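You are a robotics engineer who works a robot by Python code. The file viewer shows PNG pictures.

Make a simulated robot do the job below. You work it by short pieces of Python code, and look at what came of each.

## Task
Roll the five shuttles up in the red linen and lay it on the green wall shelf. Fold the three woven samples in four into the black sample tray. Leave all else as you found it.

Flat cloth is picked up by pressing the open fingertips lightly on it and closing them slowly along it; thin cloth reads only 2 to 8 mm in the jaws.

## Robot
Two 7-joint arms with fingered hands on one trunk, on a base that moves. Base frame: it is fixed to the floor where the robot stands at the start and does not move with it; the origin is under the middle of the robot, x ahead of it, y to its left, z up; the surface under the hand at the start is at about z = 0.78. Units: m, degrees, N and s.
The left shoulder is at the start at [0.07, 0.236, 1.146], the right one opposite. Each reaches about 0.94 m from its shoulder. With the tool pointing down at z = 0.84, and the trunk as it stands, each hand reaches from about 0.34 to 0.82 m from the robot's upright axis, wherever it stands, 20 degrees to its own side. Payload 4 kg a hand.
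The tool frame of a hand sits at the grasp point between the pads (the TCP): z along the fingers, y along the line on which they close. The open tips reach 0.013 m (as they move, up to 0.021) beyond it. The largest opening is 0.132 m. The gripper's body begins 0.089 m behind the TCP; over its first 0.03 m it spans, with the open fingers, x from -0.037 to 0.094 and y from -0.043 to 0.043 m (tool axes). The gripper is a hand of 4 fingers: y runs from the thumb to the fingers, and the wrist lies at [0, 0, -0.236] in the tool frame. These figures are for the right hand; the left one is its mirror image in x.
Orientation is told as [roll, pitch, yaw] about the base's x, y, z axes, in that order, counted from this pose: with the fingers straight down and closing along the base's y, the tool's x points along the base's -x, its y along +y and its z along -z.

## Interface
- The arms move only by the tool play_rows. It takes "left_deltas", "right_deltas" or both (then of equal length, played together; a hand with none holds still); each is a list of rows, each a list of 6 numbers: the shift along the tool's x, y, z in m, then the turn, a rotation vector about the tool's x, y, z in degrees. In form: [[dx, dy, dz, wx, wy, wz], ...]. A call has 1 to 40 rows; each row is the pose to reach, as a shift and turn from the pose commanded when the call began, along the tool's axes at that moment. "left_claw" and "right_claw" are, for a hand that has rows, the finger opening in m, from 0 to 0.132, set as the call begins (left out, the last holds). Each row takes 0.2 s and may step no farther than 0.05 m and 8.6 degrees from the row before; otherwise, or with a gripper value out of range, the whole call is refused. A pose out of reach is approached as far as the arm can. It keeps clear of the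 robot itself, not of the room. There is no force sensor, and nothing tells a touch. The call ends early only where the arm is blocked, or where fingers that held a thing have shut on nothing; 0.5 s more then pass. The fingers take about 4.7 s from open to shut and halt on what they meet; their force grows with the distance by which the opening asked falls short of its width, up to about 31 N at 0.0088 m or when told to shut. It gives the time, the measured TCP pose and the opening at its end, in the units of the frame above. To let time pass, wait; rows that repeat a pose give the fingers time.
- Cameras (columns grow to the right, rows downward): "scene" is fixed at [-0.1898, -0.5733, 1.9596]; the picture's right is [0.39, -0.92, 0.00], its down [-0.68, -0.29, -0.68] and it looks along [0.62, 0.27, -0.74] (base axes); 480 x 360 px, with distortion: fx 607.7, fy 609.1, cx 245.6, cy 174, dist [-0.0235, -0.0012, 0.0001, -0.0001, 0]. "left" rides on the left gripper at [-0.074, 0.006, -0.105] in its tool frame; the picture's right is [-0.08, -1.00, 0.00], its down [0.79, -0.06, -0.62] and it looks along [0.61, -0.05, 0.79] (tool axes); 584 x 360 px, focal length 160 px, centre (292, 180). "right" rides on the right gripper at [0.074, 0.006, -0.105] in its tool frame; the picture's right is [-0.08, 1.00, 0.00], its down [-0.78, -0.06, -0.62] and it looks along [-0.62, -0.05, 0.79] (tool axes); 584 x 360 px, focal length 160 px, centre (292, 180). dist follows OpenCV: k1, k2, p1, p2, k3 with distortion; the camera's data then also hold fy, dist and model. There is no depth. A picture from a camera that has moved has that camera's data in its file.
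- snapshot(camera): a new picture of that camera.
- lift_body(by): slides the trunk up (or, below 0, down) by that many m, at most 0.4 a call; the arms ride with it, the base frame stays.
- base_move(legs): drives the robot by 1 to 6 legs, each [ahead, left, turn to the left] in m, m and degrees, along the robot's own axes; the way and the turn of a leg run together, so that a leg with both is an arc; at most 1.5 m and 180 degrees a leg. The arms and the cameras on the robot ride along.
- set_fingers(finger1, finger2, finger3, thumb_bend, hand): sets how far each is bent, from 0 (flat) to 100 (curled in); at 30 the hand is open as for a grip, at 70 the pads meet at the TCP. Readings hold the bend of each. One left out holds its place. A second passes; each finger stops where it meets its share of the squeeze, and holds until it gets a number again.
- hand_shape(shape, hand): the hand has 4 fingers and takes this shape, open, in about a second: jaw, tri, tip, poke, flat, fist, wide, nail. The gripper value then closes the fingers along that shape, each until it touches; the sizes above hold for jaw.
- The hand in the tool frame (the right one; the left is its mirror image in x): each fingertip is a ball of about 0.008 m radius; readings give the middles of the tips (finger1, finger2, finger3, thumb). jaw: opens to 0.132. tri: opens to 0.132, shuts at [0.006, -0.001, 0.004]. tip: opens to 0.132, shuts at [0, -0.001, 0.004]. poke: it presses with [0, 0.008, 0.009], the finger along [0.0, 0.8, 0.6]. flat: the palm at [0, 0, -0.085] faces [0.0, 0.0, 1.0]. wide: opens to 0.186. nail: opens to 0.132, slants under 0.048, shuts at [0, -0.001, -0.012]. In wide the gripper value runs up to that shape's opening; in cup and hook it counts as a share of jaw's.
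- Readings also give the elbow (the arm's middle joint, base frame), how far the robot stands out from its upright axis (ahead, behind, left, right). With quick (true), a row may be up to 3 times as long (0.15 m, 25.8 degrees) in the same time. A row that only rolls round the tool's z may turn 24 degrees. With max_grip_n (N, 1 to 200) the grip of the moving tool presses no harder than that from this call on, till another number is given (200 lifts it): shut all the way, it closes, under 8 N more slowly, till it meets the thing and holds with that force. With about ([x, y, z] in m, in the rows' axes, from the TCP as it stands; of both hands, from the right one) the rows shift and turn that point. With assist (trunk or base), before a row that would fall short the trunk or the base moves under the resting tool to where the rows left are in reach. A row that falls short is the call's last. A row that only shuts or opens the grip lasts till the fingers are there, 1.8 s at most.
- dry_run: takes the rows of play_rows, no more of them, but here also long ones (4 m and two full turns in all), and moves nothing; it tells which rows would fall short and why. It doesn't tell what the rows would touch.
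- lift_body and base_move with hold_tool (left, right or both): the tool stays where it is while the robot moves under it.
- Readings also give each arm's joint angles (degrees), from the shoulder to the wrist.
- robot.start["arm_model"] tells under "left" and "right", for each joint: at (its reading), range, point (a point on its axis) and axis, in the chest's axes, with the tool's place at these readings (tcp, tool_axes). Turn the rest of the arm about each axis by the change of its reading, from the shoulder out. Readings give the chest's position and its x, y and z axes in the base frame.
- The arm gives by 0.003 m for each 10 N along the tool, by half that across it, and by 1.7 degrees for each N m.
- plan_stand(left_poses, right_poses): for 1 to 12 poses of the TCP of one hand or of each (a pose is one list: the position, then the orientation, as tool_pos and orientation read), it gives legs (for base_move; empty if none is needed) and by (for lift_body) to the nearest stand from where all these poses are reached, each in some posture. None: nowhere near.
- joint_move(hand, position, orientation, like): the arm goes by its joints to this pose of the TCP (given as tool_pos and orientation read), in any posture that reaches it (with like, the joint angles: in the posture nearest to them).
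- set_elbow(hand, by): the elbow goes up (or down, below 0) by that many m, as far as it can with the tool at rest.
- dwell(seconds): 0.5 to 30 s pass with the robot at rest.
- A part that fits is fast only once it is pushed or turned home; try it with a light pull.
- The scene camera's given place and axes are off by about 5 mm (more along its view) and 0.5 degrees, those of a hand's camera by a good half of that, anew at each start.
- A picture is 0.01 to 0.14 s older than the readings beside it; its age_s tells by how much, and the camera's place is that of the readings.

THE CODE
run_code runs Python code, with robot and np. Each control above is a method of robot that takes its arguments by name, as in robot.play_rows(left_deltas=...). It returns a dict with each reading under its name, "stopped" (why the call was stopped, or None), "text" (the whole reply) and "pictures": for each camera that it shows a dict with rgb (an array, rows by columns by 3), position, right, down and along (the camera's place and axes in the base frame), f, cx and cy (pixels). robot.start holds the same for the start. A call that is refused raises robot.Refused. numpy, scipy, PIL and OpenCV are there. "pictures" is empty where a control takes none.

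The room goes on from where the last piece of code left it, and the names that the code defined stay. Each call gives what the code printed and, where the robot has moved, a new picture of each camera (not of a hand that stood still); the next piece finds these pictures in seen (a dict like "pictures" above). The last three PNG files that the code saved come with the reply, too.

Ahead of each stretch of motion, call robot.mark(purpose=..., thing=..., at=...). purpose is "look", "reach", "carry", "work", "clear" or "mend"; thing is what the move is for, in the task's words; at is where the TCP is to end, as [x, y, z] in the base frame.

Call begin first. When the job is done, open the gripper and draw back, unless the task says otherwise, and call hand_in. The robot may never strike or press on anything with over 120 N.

Request:
begin()

```text
The code runs in /workdir/runs/start0.
t: 0.0
left_tool_pos: [0.5598, 0.0354, 1.0948]
left_orientation: [0.0, 0.0, 0.3]
left_gripper_width: 0.1319
left_shape: jaw
left_bend: [30.0, 30.0, 30.0, 30.0]
left_fingertips: [[-0.0229, 0.0738, 0.0051], [-0.0005, 0.0738, 0.0053], [0.0226, 0.0739, 0.0049], [-0.0004, -0.0758, 0.0043]]
left_joint angles: [140.5, 1.9, -127.5, 77.1, -69.9, 56.3, -111.5]
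left_elbow: [0.3061, 0.222, 1.402]
right_tool_pos: [0.439, -0.5256, 0.9696]
right_orientation: [-0.4, -0.2, 0.1]
right_gripper_width: 0.1319
right_shape: jaw
right_bend: [30.0, 30.0, 30.0, 30.0]
right_fingertips: [[0.0228, 0.0744, 0.0045], [-0.0006, 0.0733, 0.0047], [-0.0233, 0.0745, 0.0049], [0.0004, -0.0742, 0.0042]]
right_joint angles: [-12.8, 124.9, 4.5, 101.8, -71.4, 30.3, 22.4]
right_elbow: [0.145, -0.5191, 1.3351]
trunk travel left (down, up): [-0.625, 0.315]
robot x, y, heading: [0.0023, -0.0013, 0.1]
stands out: [0.66, 0.29, 0.31, 0.61]
chest position: [0.0036, -0.0022, 1.1458]
chest axes: [[1.0, 0.0, -0.0031], [0.0, 1.0, 0.0018], [0.0031, -0.0018, 1.0]]
at 0 s; pictures: scene, right, left
```

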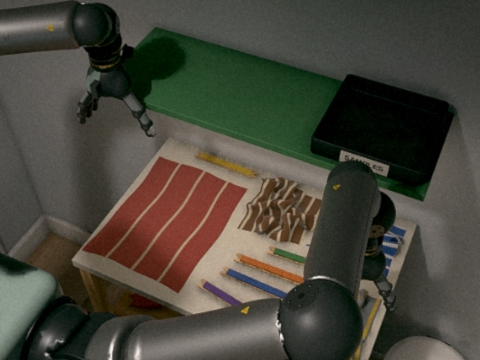

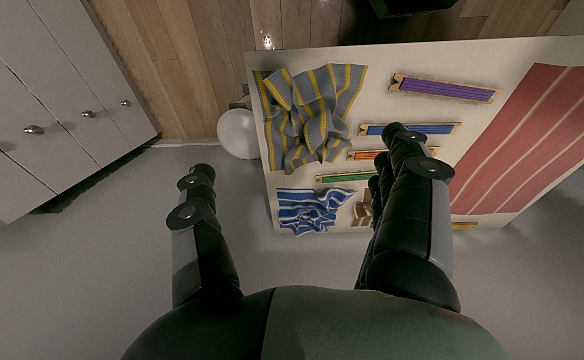

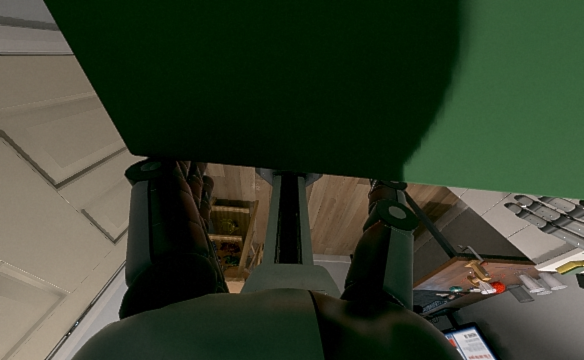

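```python
from PIL import Image
import cv2, os
print(os.getcwd())
S=robot.start
print(S.keys())
for k,v in S['pictures'].items():
    print(k,{a:(b if a!='rgb' else b.shape) for a,b in v.items()})
print(S['arm_model'])
def up(img,name,s=3,box=None):
    im=Image.fromarray(np.asarray(img).astype(np.uint8))
    if box: im=im.crop(box)
    im=im.resize((int(im.width*s),int(im.height*s)),Image.BICUBIC); im.save(name)
up(S['pictures']['scene']['rgb'],'scene.png',3)
up(S['pictures']['right']['rgb'],'right.png',3)
up(S['pictures']['left']['rgb'],'left.png',2)
```

```text
/workdir/runs/start0
dict_keys(['stopped', 'text', 't', 'left_tool_pos', 'left_orientation', 'left_gripper_width', 'left_shape', 'left_bend', 'left_fingertips', 'left_joint angles', 'left_elbow', 'right_tool_pos', 'right_orientation', 'right_gripper_width', 'right_shape', 'right_bend', 'right_fingertips', 'right_joint angles', 'right_elbow', 'trunk travel left (down, up)', 'robot x, y, heading', 'stands out', 'chest position', 'chest axes', 'pictures', 'arm_model'])
scene {'position': array([-0.1898, -0.5733,  1.9596]), 'right': array([ 0.3946, -0.9189,  0.    ]), 'down': array([-0.676 , -0.2903, -0.6773]), 'along': array([ 0.6223,  0.2672, -0.7357]), 'f': 607.7, 'cx': 245.6, 'cy': 174.0, 'fy': 609.1, 'dist': array([-0.0235, -0.0012,  0.0001, -0.0001,  0.    ]), 'model': 'radial', 'age_s': 0.039, 'rgb': (360, 480, 3)}
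right {'position': array([ 0.3652, -0.5185,  1.0738]), 'right': array([ 0.0763,  0.9971, -0.0067]), 'down': array([ 0.7824, -0.0558,  0.6202]), 'along': array([ 0.618 , -0.0526, -0.7843]), 'f': 159.7, 'cx': 292.0, 'cy': 180.0, 'age_s': 0.026, 'rgb': (360, 584, 3)}
left {'position': array([0.6338, 0.0418, 1.1999]), 'right': array([ 8.270e-02, -9.965e-01,  1.000e-04]), 'down': array([-0.7849, -0.0651,  0.6161]), 'along': array([-0.614 , -0.0511, -0.7876]), 'f': 159.7, 'cx': 292.0, 'cy': 180.0, 'age_s': 0.046, 'rgb': (360, 584, 3)}
{'left': {'at': [140.49, 1.86, -127.51, 77.12, -69.9, 56.31, -111.51], 'range': [[-66.0, 170.0], [-23.0, 147.0], [-147.0, 147.0], [2.0, 144.0], [-84.0, 84.0], [-115.0, 115.0], [-172.0, 172.0]], 'point': [[0.0664, 0.1643, 0.0002], [0.0664, 0.2376, 0.0001], [0.1324, 0.2411, 0.0806], [0.3018, 0.2244, 0.2571], [0.4904, 0.0164, 0.232], [0.5513, 0.0405, 0.1888], [0.5517, 0.0403, 0.1338]], 'axis': [[0.0, -1.0, 0.0018], [-0.7735, 0.0012, 0.6338], [-0.6335, -0.0338, -0.773], [0.6011, 0.6076, -0.5192], [-0.509, -0.2099, -0.8348], [-0.372, 0.9282, -0.0065], [-0.0071, 0.0042, 1.0]], 'slides': [False, False, False, False, False, False, False], 'tcp': [0.553, 0.0395, -0.0475], 'tool_axes': [[-1.0, -0.0058, -0.007], [-0.0058, 1.0, -0.0042], [0.0071, -0.0042, -1.0]]}, 'right': {'at': [-12.84, 124.94, 4.49, 101.78, -71.45, 30.3, 22.36], 'range': [[-66.0, 170.0], [-23.0, 147.0], [-147.0, 147.0], [2.0, 144.0], [-84.0, 84.0], [-115.0, 115.0], [-172.0, 172.0]], 'point': [[0.0664, -0.1602, 0.0008], [0.0664, -0.2334, 0.0009], [0.0795, -0.3187, 0.0593], [0.141, -0.5164, 0.1907], [0.4146, -0.4822, 0.1321], [0.4305, -0.5196, 0.0649], [0.431, -0.5202, 0.0099]], 'axis': [[0.0, -1.0, 0.0018], [-0.9757, 0.0004, 0.2191], [0.1255, -0.8187, 0.5604], [0.1028, 0.5725, 0.8134], [0.3243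, -0.7924, 0.5167], [0.9242, 0.3819, 0.0056], [0.0105, -0.0109, -0.9999]], 'slides': [False, False, False, False, False, False, False], 'tcp': [0.4329, -0.5221, -0.1715], 'tool_axes': [[-0.9999, -0.0016, -0.0105], [-0.0015, 0.9999, -0.0109], [0.0105, -0.0109, -0.9999]]}}
at 0 s; pictures: scene.png, right.png, left.png
```

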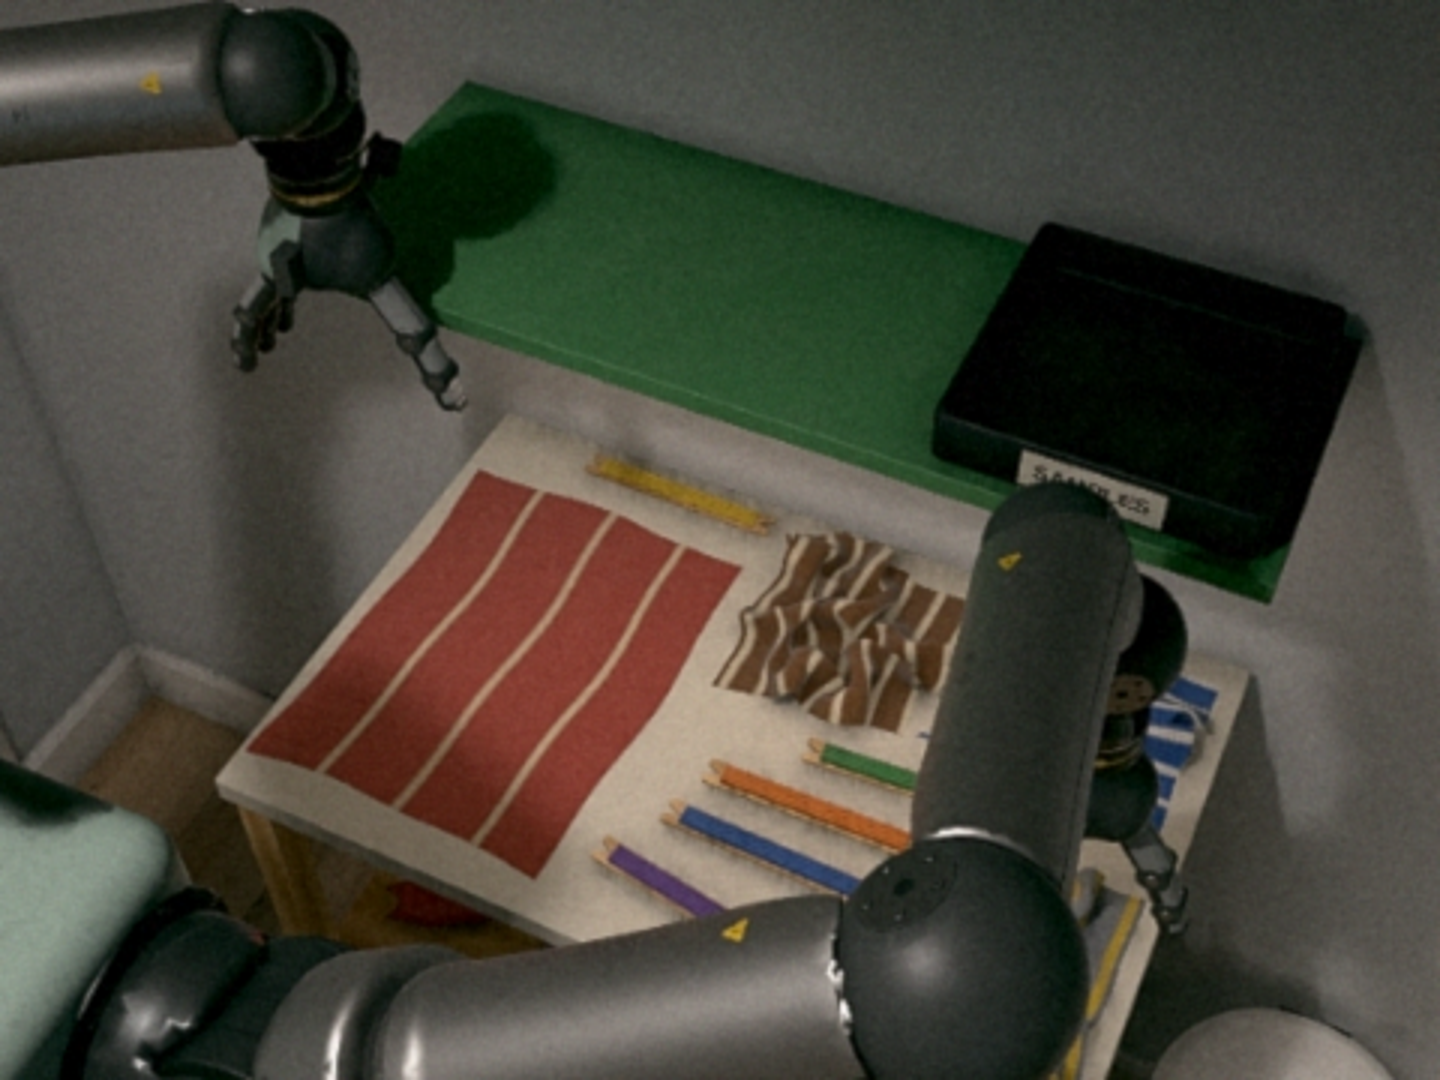

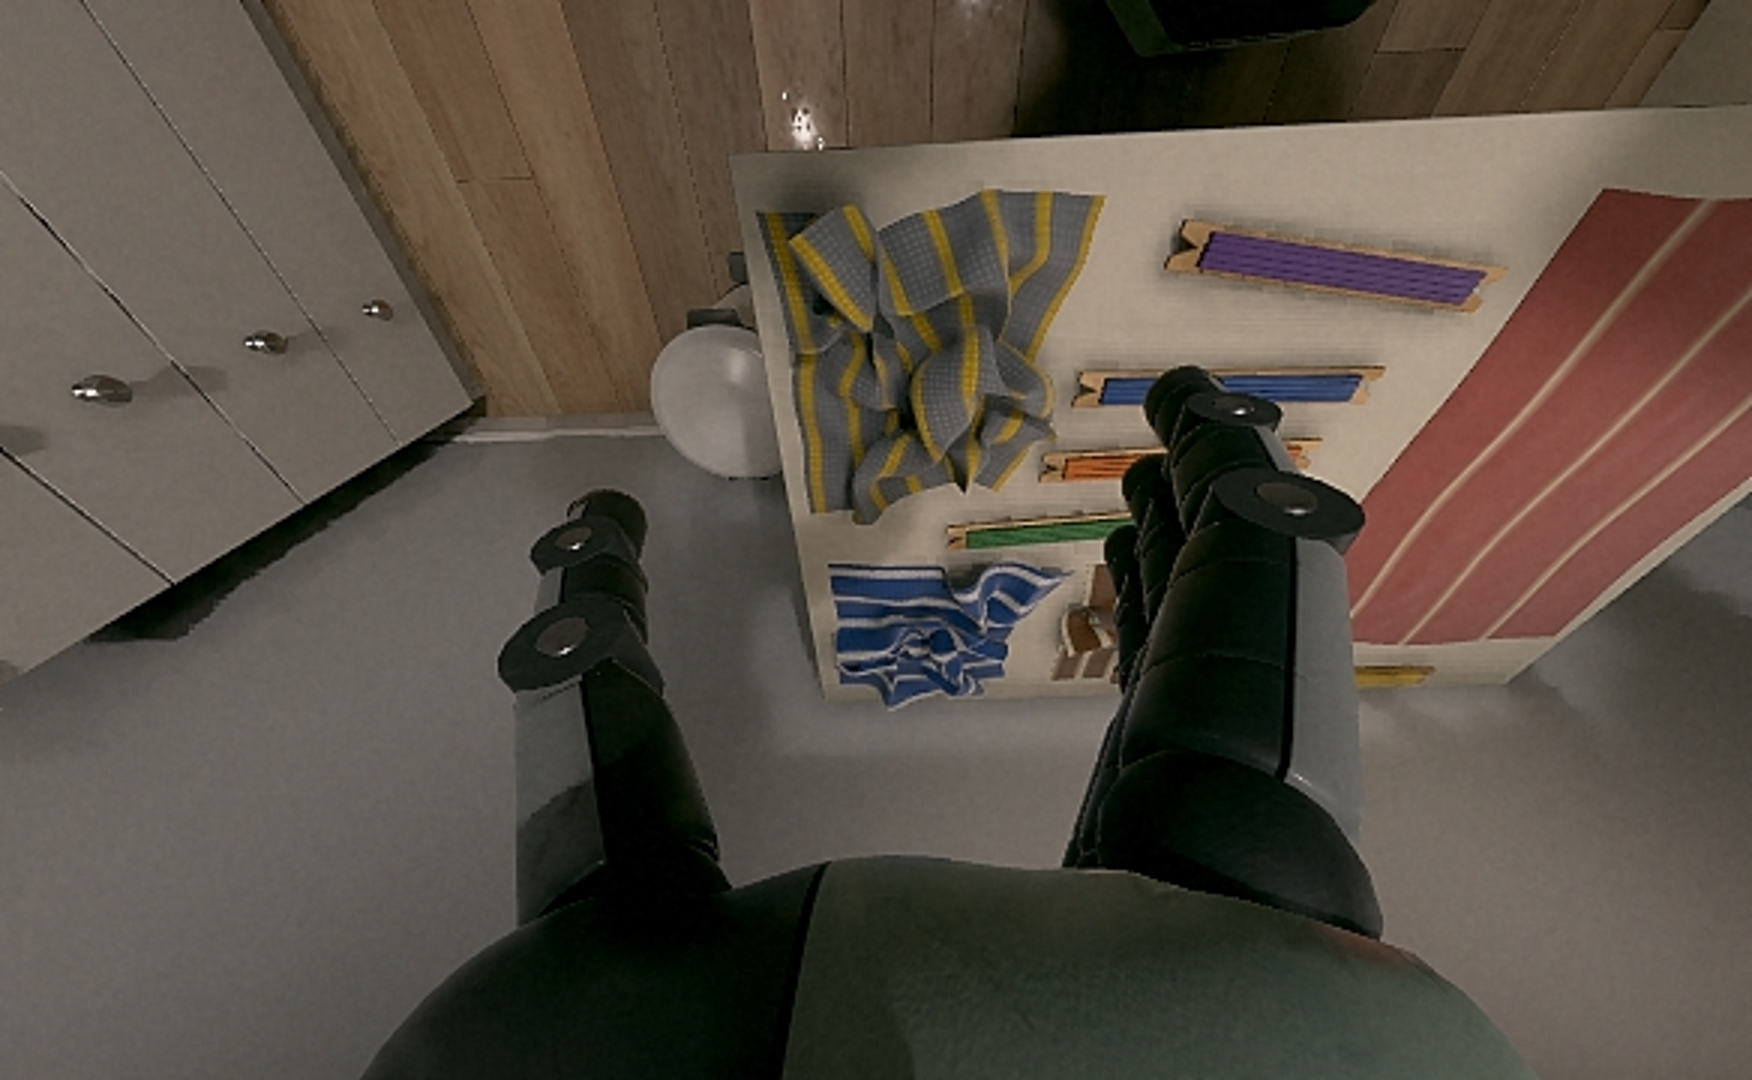

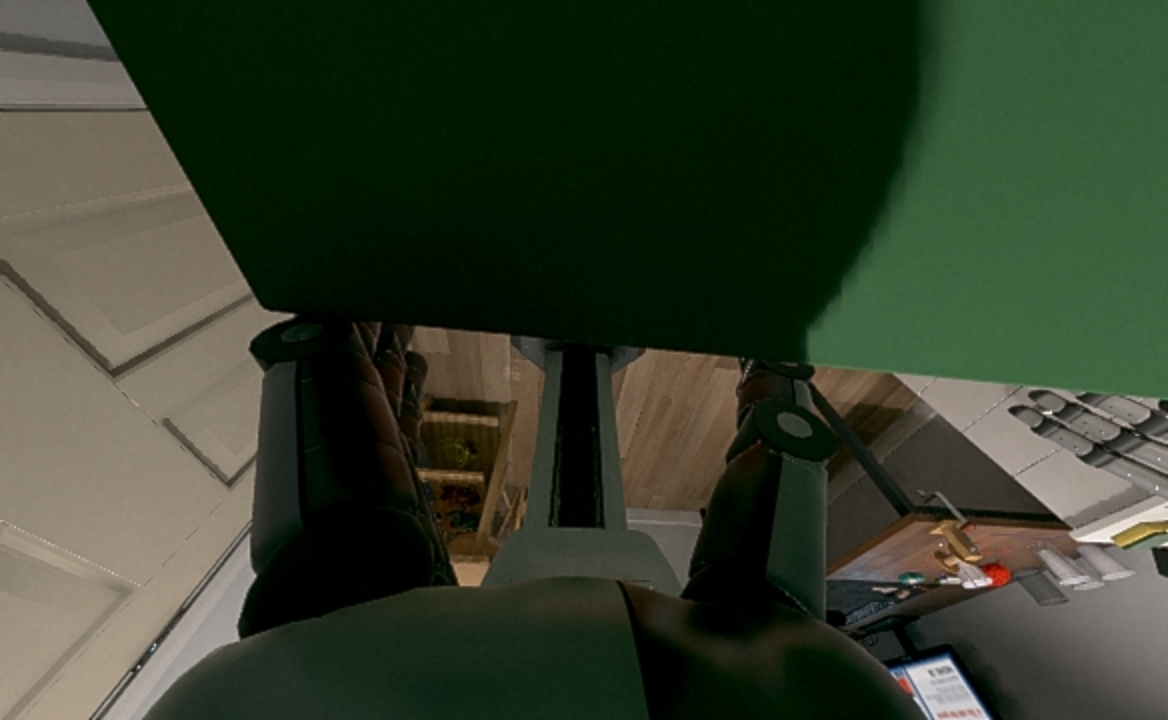

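```python
from scipy.spatial.transform import Rotation as Rot
def proj(c,P):
    P=np.asarray(P,float); d=P-c['position']
    x=d@c['right']; y=d@c['down']; z=d@c['along']
    x=x/z; y=y/z
    if 'dist' in c and c.get('dist') is not None:
        k1,k2,p1,p2,k3=c['dist']; r2=x*x+y*y
        g=1+k1*r2+k2*r2*r2+k3*r2**3
        x,y=x*g+2*p1*x*y+p2*(r2+2*x*x), y*g+p1*(r2+2*y*y)+2*p2*x*y
    u=c['f']*x+c['cx']; v=c.get('fy',c['f'])*y+c['cy']
    u=np.where(z>0.01,u,-1e4); v=np.where(z>0.01,v,-1e4)
    return np.stack([u,v],-1)
def ray(c,u,v):
    x=(u-c['cx'])/c['f']; y=(v-c['cy'])/c.get('fy',c['f'])
    if 'dist' in c and c.get('dist') is not None:
        k1,k2,p1,p2,k3=c['dist']; x0,y0=x,y
        for _ in range(10):
            r2=x*x+y*y; g=1+k1*r2+k2*r2*r2
            x=(x0-2*p1*x*y-p2*(r2+2*x*x))/g; y=(y0-p1*(r2+2*y*y)-2*p2*x*y)/g
    d=x*c['right']+y*c['down']+c['along']
    return d/np.linalg.norm(d)
def onz(c,u,v,z):
    d=ray(c,u,v); t=(z-c['position'][2])/d[2]; return c['position']+t*d
def tri(obs):
    A=np.zeros((3,3)); b=np.zeros(3)
    for c,u,v in obs:
        d=ray(c,u,v); M=np.eye(3)-np.outer(d,d); A+=M; b+=M@c['position']
    p=np.linalg.solve(A,b)
    return p,[float(np.linalg.norm(np.cross(p-c['position'],ray(c,u,v)))) for c,u,v in obs]
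def ortho(c,z,name=None,xr=(0.2,0.9),yr=(-0.6,0.35),res=0.00075,grid=0.05,gain=1.0,marks=()):
    xs=np.arange(xr[1],xr[0],-res); ys=np.arange(yr[1],yr[0],-res)
    X,Y=np.meshgrid(xs,ys,indexing='ij')
    uv=proj(c,np.stack([X,Y,np.full_like(X,z)],-1)).astype(np.float32)
    im=cv2.remap(np.asarray(c['rgb']).astype(np.uint8),uv[...,0]-0.5*0,uv[...,1]-0.5*0,cv2.INTER_CUBIC)
    im=np.clip(im.astype(float)*gain,0,255).astype(np.uint8)
    raw=im.copy()
    if grid:
        ov=im.copy()
        for x in np.arange(np.ceil(xr[0]/grid)*grid,xr[1],grid):
            r=int(round((xr[1]-x)/res)); cv2.line(ov,(0,r),(im.shape[1],r),(0,255,255),1)
        for y in np.arange(np.ceil(yr[0]/grid)*grid,yr[1],grid):
            r=int(round((yr[1]-y)/res)); cv2.line(ov,(r,0),(r,im.shape[0]),(0,255,255),1)
        im=cv2.addWeighted(ov,0.25,im,0.75,0)
        for x in np.arange(np.ceil(xr[0]/grid)*grid,xr[1],grid):
            r=int(round((xr[1]-x)/res)); cv2.putText(im,'%.2f'%x,(2,r-2),0,0.45,(255,255,0),1)
        for y in np.arange(np.ceil(yr[0]/grid)*grid,yr[1],grid):
            r=int(round((yr[1]-y)/res)); cv2.putText(im,'%.2f'%y,(r-18,12),0,0.45,(255,255,0),1)
    for m in marks:
        cv2.drawMarker(im,(int(round((yr[1]-m[1])/res)),int(round((xr[1]-m[0])/res))),(255,0,255),cv2.MARKER_CROSS,12,1)
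    if name: Image.fromarray(im).save(name)
    return raw
sc=S['pictures']['scene']; rc=S['pictures']['right']; lc=S['pictures']['left']
for nm,a,b in [('linen near right',(535/3,879/3),(1603/3,188/3)),('linen far right',(741/3,567/3),(1345/3,640/3)),('table far right',(1250/3,672/3),(826/3,699/3)),('table far left',(508/3,415/3),(1508/3,683/3)),('linen far left',(480/3,470/3),(1555/3,637/3))]:
    print(nm,tri([(sc,*a),(rc,*b)]))
ortho(sc,0.78,'o1.png',gain=1.4); ortho(rc,0.78,'o2.png',gain=1.3)
```

```text
linen near right (array([ 0.41017832, -0.15203377,  0.77557555]), [0.008408946869371133, 0.0084089468693711])
linen far right (array([ 0.69693501, -0.18476646,  0.83559518]), [0.016358587488401553, 0.016358587488401553])
table far right (array([ 0.81971059, -0.60326431,  0.77586609]), [0.007154518135345369, 0.007154518135345243])
table far left (array([0.85201216, 0.11116614, 0.76815877]), [0.00526088673247883, 0.005260886732479158])
linen far left (array([0.77591517, 0.09907397, 0.77007204]), [0.005838011131033192, 0.005838011131033207])
at 0 s; pictures: o1.png, o2.png
```

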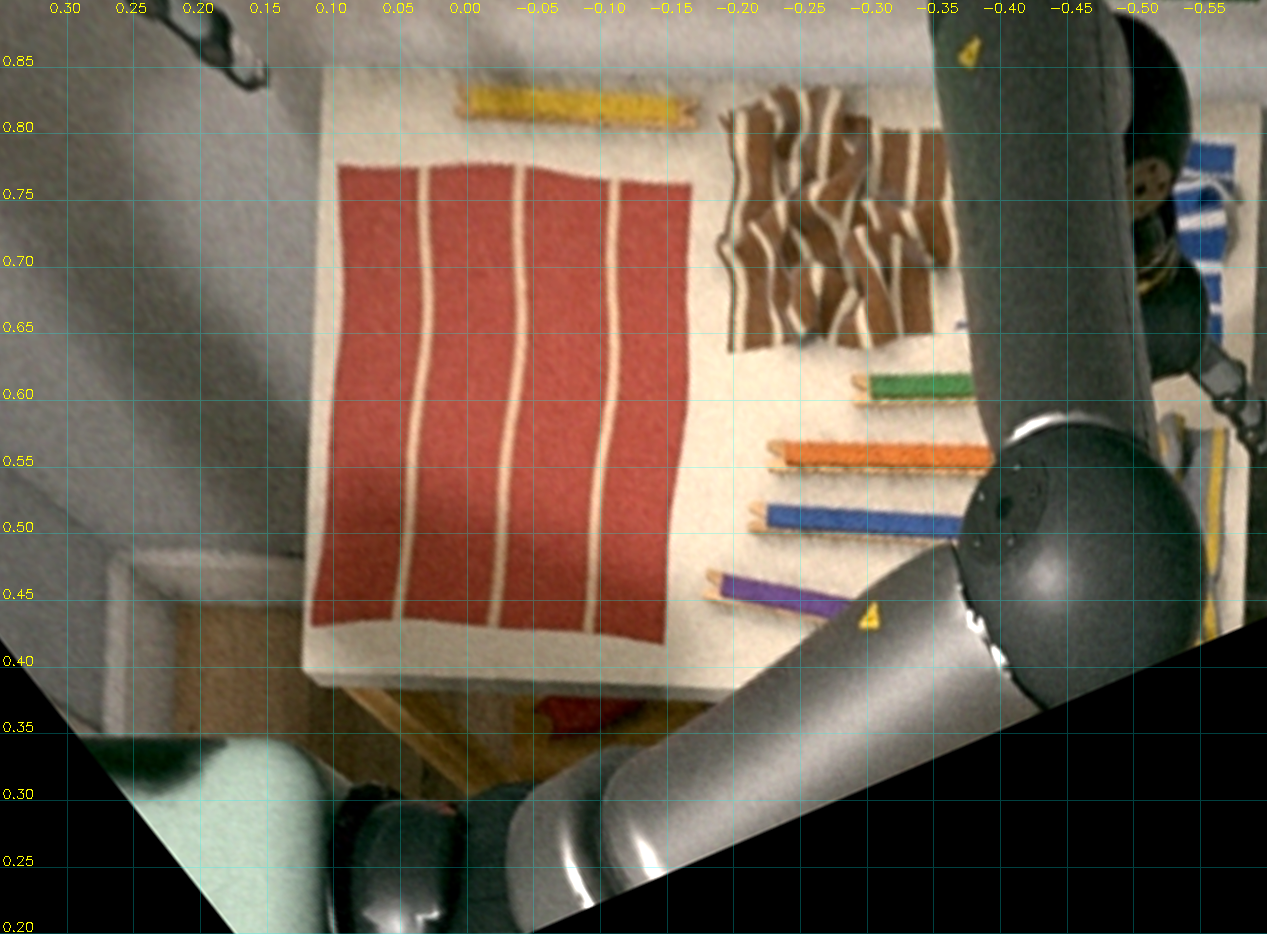

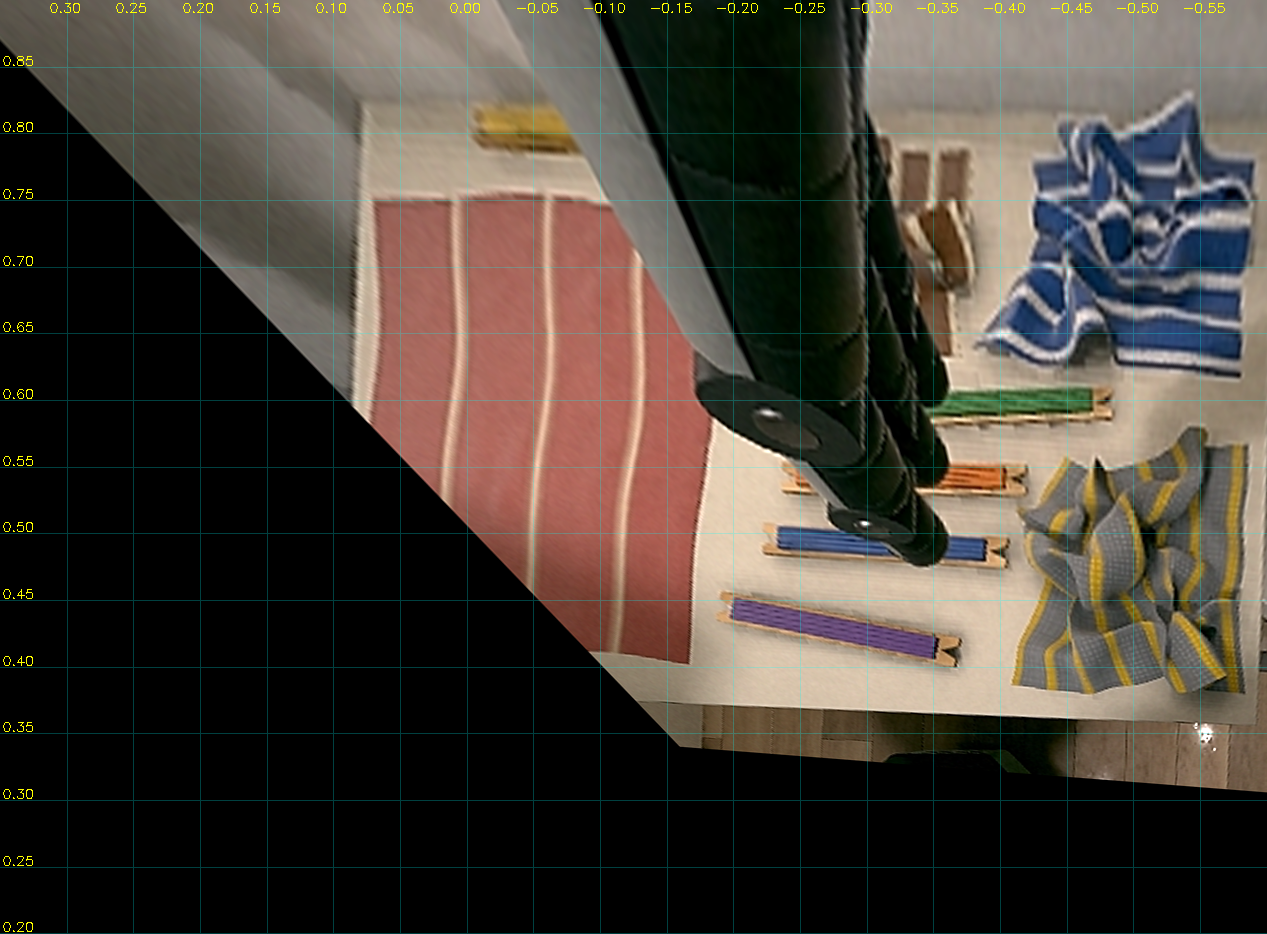

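```python
def onx(c,u,v,x):
    d=ray(c,u,v); t=(x-c['position'][0])/d[0]; return c['position']+t*d
for x in (0.84,0.85,0.86,0.87):
    print(x,onx(sc,468/3,82/3,x))
for z in (1.0,1.03,1.05,1.06,1.07,1.08,1.1):
    print(z,'sceneFL',onz(sc,468/3,82/3,z).round(3),'front edge',onz(sc,440/3,305/3,z).round(3),onz(sc,930/3,470/3,z).round(3),'NR',onz(sc,1275/3,585/3,z).round(3),'| left cam corner',onz(lc,131,154,z).round(3),onz(lc,583,198,z).round(3),onz(lc,44,0,z).round(3))
# averaged snapshots
def snap(cam,n=1):
    acc=None
    for i in range(n):
        r=robot.snapshot(camera=cam); c=dict(r['pictures'][cam])
        acc=c['rgb'].astype(float) if acc is None else acc+c['rgb']
    c['rgb']=(acc/n); return c
sc0=snap('scene',8)
im=(255*(sc0['rgb']/255)**0.6)
up(im,'a.png',5,(270,50,480,220)); up(im,'b.png',5,(60,10,300,180))
```

```text
0.84 [0.84       0.09657368 1.1490574 ]
0.85 [0.85       0.10307857 1.14118653]
0.86 [0.86       0.10958346 1.13331565]
0.87 [0.87       0.11608835 1.12544478]
1.0 sceneFL [1.029 0.22  1.   ] front edge [0.745 0.088 1.   ] [ 0.726 -0.335  1.   ] NR [ 0.715 -0.592  1.   ] | left cam corner [0.506 0.259 1.   ] [ 0.48 -0.48  1.  ] [0.653 0.254 1.   ]
1.03 sceneFL [0.991 0.195 1.03 ] front edge [0.716 0.067 1.03 ] [ 0.697 -0.342  1.03 ] NR [ 0.687 -0.591  1.03 ] | left cam corner [0.525 0.226 1.03 ] [ 0.503 -0.402  1.03 ] [0.65  0.222 1.03 ]
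1.05 sceneFL [0.966 0.178 1.05 ] front edge [0.696 0.053 1.05 ] [ 0.678 -0.347  1.05 ] NR [ 0.668 -0.591  1.05 ] | left cam corner [0.538 0.205 1.05 ] [ 0.519 -0.35   1.05 ] [0.648 0.201 1.05 ]
1.06 sceneFL [0.953 0.17  1.06 ] front edge [0.687 0.047 1.06 ] [ 0.668 -0.35   1.06 ] NR [ 0.658 -0.591  1.06 ] | left cam corner [0.544 0.194 1.06 ] [ 0.526 -0.323  1.06 ] [0.647 0.19  1.06 ]
1.07 sceneFL [0.94  0.162 1.07 ] front edge [0.677 0.04  1.07 ] [ 0.659 -0.352  1.07 ] NR [ 0.649 -0.591  1.07 ] | left cam corner [0.55  0.183 1.07 ] [ 0.534 -0.297  1.07 ] [0.646 0.179 1.07 ]
1.08 sceneFL [0.928 0.154 1.08 ] front edge [0.667 0.033 1.08 ] [ 0.649 -0.355  1.08 ] NR [ 0.64 -0.59  1.08] | left cam corner [0.557 0.172 1.08 ] [ 0.542 -0.271  1.08 ] [0.645 0.169 1.08 ]
1.1 sceneFL [0.902 0.137 1.1  ] front edge [0.648 0.019 1.1  ] [ 0.63 -0.36  1.1 ] NR [ 0.621 -0.59   1.1  ] | left cam corner [0.57 0.15 1.1 ] [ 0.557 -0.219  1.1  ] [0.643 0.148 1.1  ]
at 0 s; pictures: a.png, b.png
```

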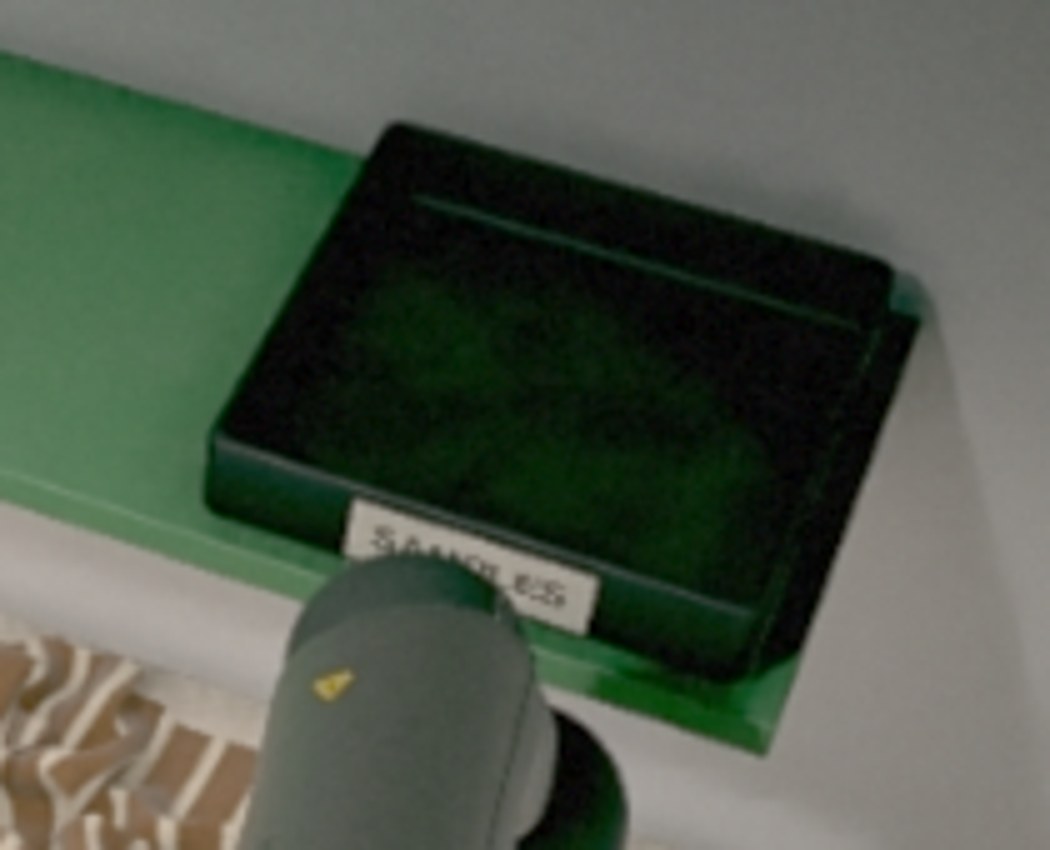

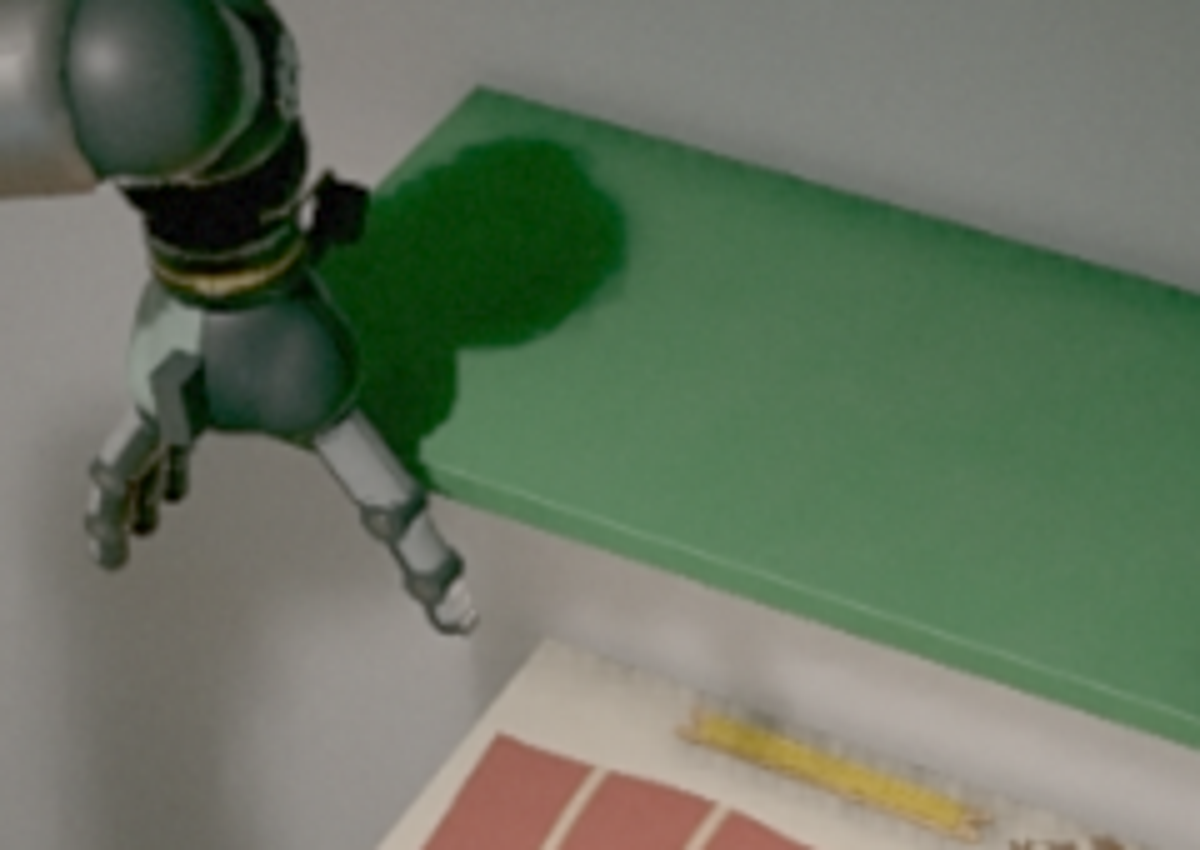

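```python
R0=np.diag([-1.,1,-1])
def RofO(o): return Rot.from_euler('xyz',o,degrees=True).as_matrix()@R0
def OofR(R): return Rot.from_matrix(R@R0.T).as_euler('xyz',degrees=True)
AM=S['arm_model']
def fk(h,q,chest=None,axes=None):
    m=AM[h]; T=np.eye(4); pts=[]
    for i in range(7):
        a=np.array(m['axis'][i]); a/=np.linalg.norm(a); p=np.array(m['point'][i])
        pts.append(T[:3,:3]@p+T[:3,3])
        Ri=Rot.from_rotvec(a*np.radians(q[i]-m['at'][i])).as_matrix()
        Ti=np.eye(4); Ti[:3,:3]=Ri; Ti[:3,3]=p-Ri@p; T=T@Ti
    tcp=T[:3,:3]@np.array(m['tcp'])+T[:3,3]; R=T[:3,:3]@np.array(m['tool_axes']).T
    pts=np.array(pts)
    if chest is not None:
        A=np.eye(3) if axes is None else np.array(axes).T
        pts=pts@A.T+chest; tcp=A@tcp+chest; R=A@R
    return pts,tcp,R
for h in ('left','right'):
    pts,tcp,R=fk(h,S[h+'_joint angles'],np.array(S['chest position']),S['chest axes'])
    print(h,pts.round(3),tcp.round(4),OofR(R).round(1))
r=robot.dry_run(right_deltas=[[0,0.2,0,0,0,0],[0,0.25,0.15,0,0,90]])
print({k:v for k,v in r.items() if k!='pictures'})
print('room corner',onz(sc,150/3,695/3,0.0),onz(sc,70/3,780/3,0.0))
print('bin',onz(sc,1270/3,1080/3,0.3))
for z in (1.14,1.18):
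    print(z,[onz(sc,270+u/5,50+v/5,z).round(3) for u,v in [(205,505),(735,682),(215,432),(757,612),(395,120),(893,265),(410,195),(870,330),(765,735),(918,318)]])
print([m for m in dir(robot) if not m.startswith('_')])
```

```text
left [[0.07  0.162 1.146]
 [0.07  0.235 1.146]
 [0.136 0.239 1.226]
 [0.306 0.222 1.402]
 [0.495 0.014 1.377]
 [0.556 0.038 1.333]
 [0.556 0.038 1.278]] [0.5567 0.0375 1.097 ] [-0.2 -0.3  0.4]
right [[ 0.07  -0.162  1.146]
 [ 0.07  -0.236  1.146]
 [ 0.083 -0.321  1.204]
 [ 0.145 -0.519  1.335]
 [ 0.418 -0.485  1.276]
 [ 0.434 -0.522  1.208]
 [ 0.435 -0.522  1.153]] [ 0.4363 -0.5237  0.9721] [-0.5 -0.5  0.1]
{'stopped': None, 'text': 'every row is in reach\nright fingertips at the last pose, as now bent (base frame): [[0.512, -0.253, 0.814], [0.512, -0.276, 0.814], [0.512, -0.299, 0.814], [0.363, -0.276, 0.814]]', 'every row is in reach': '', 'right fingertips at the last pose, as now bent (base frame)': [[0.512, -0.253, 0.814], [0.512, -0.276, 0.814], [0.512, -0.299, 0.814], [0.363, -0.276, 0.814]]}
room corner [0.8654824  0.74008032 0.        ] [0.70955174 0.75408382 0.        ]
bin [ 0.74415479 -0.73469228  0.3       ]
1.14 [array([ 0.607, -0.366,  1.14 ]), array([ 0.598, -0.572,  1.14 ]), array([ 0.646, -0.357,  1.14 ]), array([ 0.635, -0.572,  1.14 ]), array([ 0.861, -0.365,  1.14 ]), array([ 0.851, -0.582,  1.14 ]), array([ 0.815, -0.386,  1.14 ]), array([ 0.807, -0.581,  1.14 ]), array([ 0.577, -0.587,  1.14 ]), array([ 0.822, -0.597,  1.14 ])]
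1.18 [array([ 0.568, -0.377,  1.18 ]), array([ 0.559, -0.572,  1.18 ]), array([ 0.605, -0.367,  1.18 ]), array([ 0.595, -0.572,  1.18 ]), array([ 0.81 , -0.376,  1.18 ]), array([ 0.8  , -0.581,  1.18 ]), array([ 0.766, -0.395,  1.18 ]), array([ 0.758, -0.58 ,  1.18 ]), array([ 0.539, -0.586,  1.18 ]), array([ 0.773, -0.596,  1.18 ])]
['Refused', 'start']
at 0 s; pictures: scene
```

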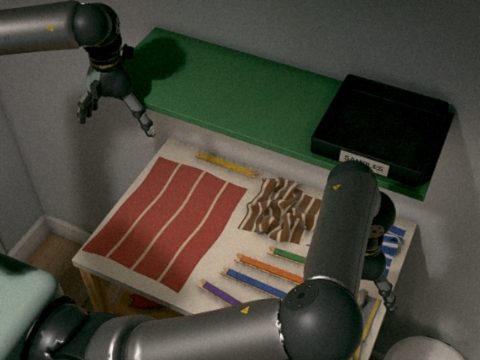

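```python
rc0=snap('right',6)
up(rc0['rgb']*1.2,'a.png',8,(335,55,510,170))
up(np.clip(rc0['rgb']*1.2,0,255),'b.png',7,(240,50,390,245))
up(np.clip(sc0['rgb']*1.3,0,255),'c.png',7,(180,135,330,315))
```

```text
at 0 s; pictures: a.png, b.png, c.png
```

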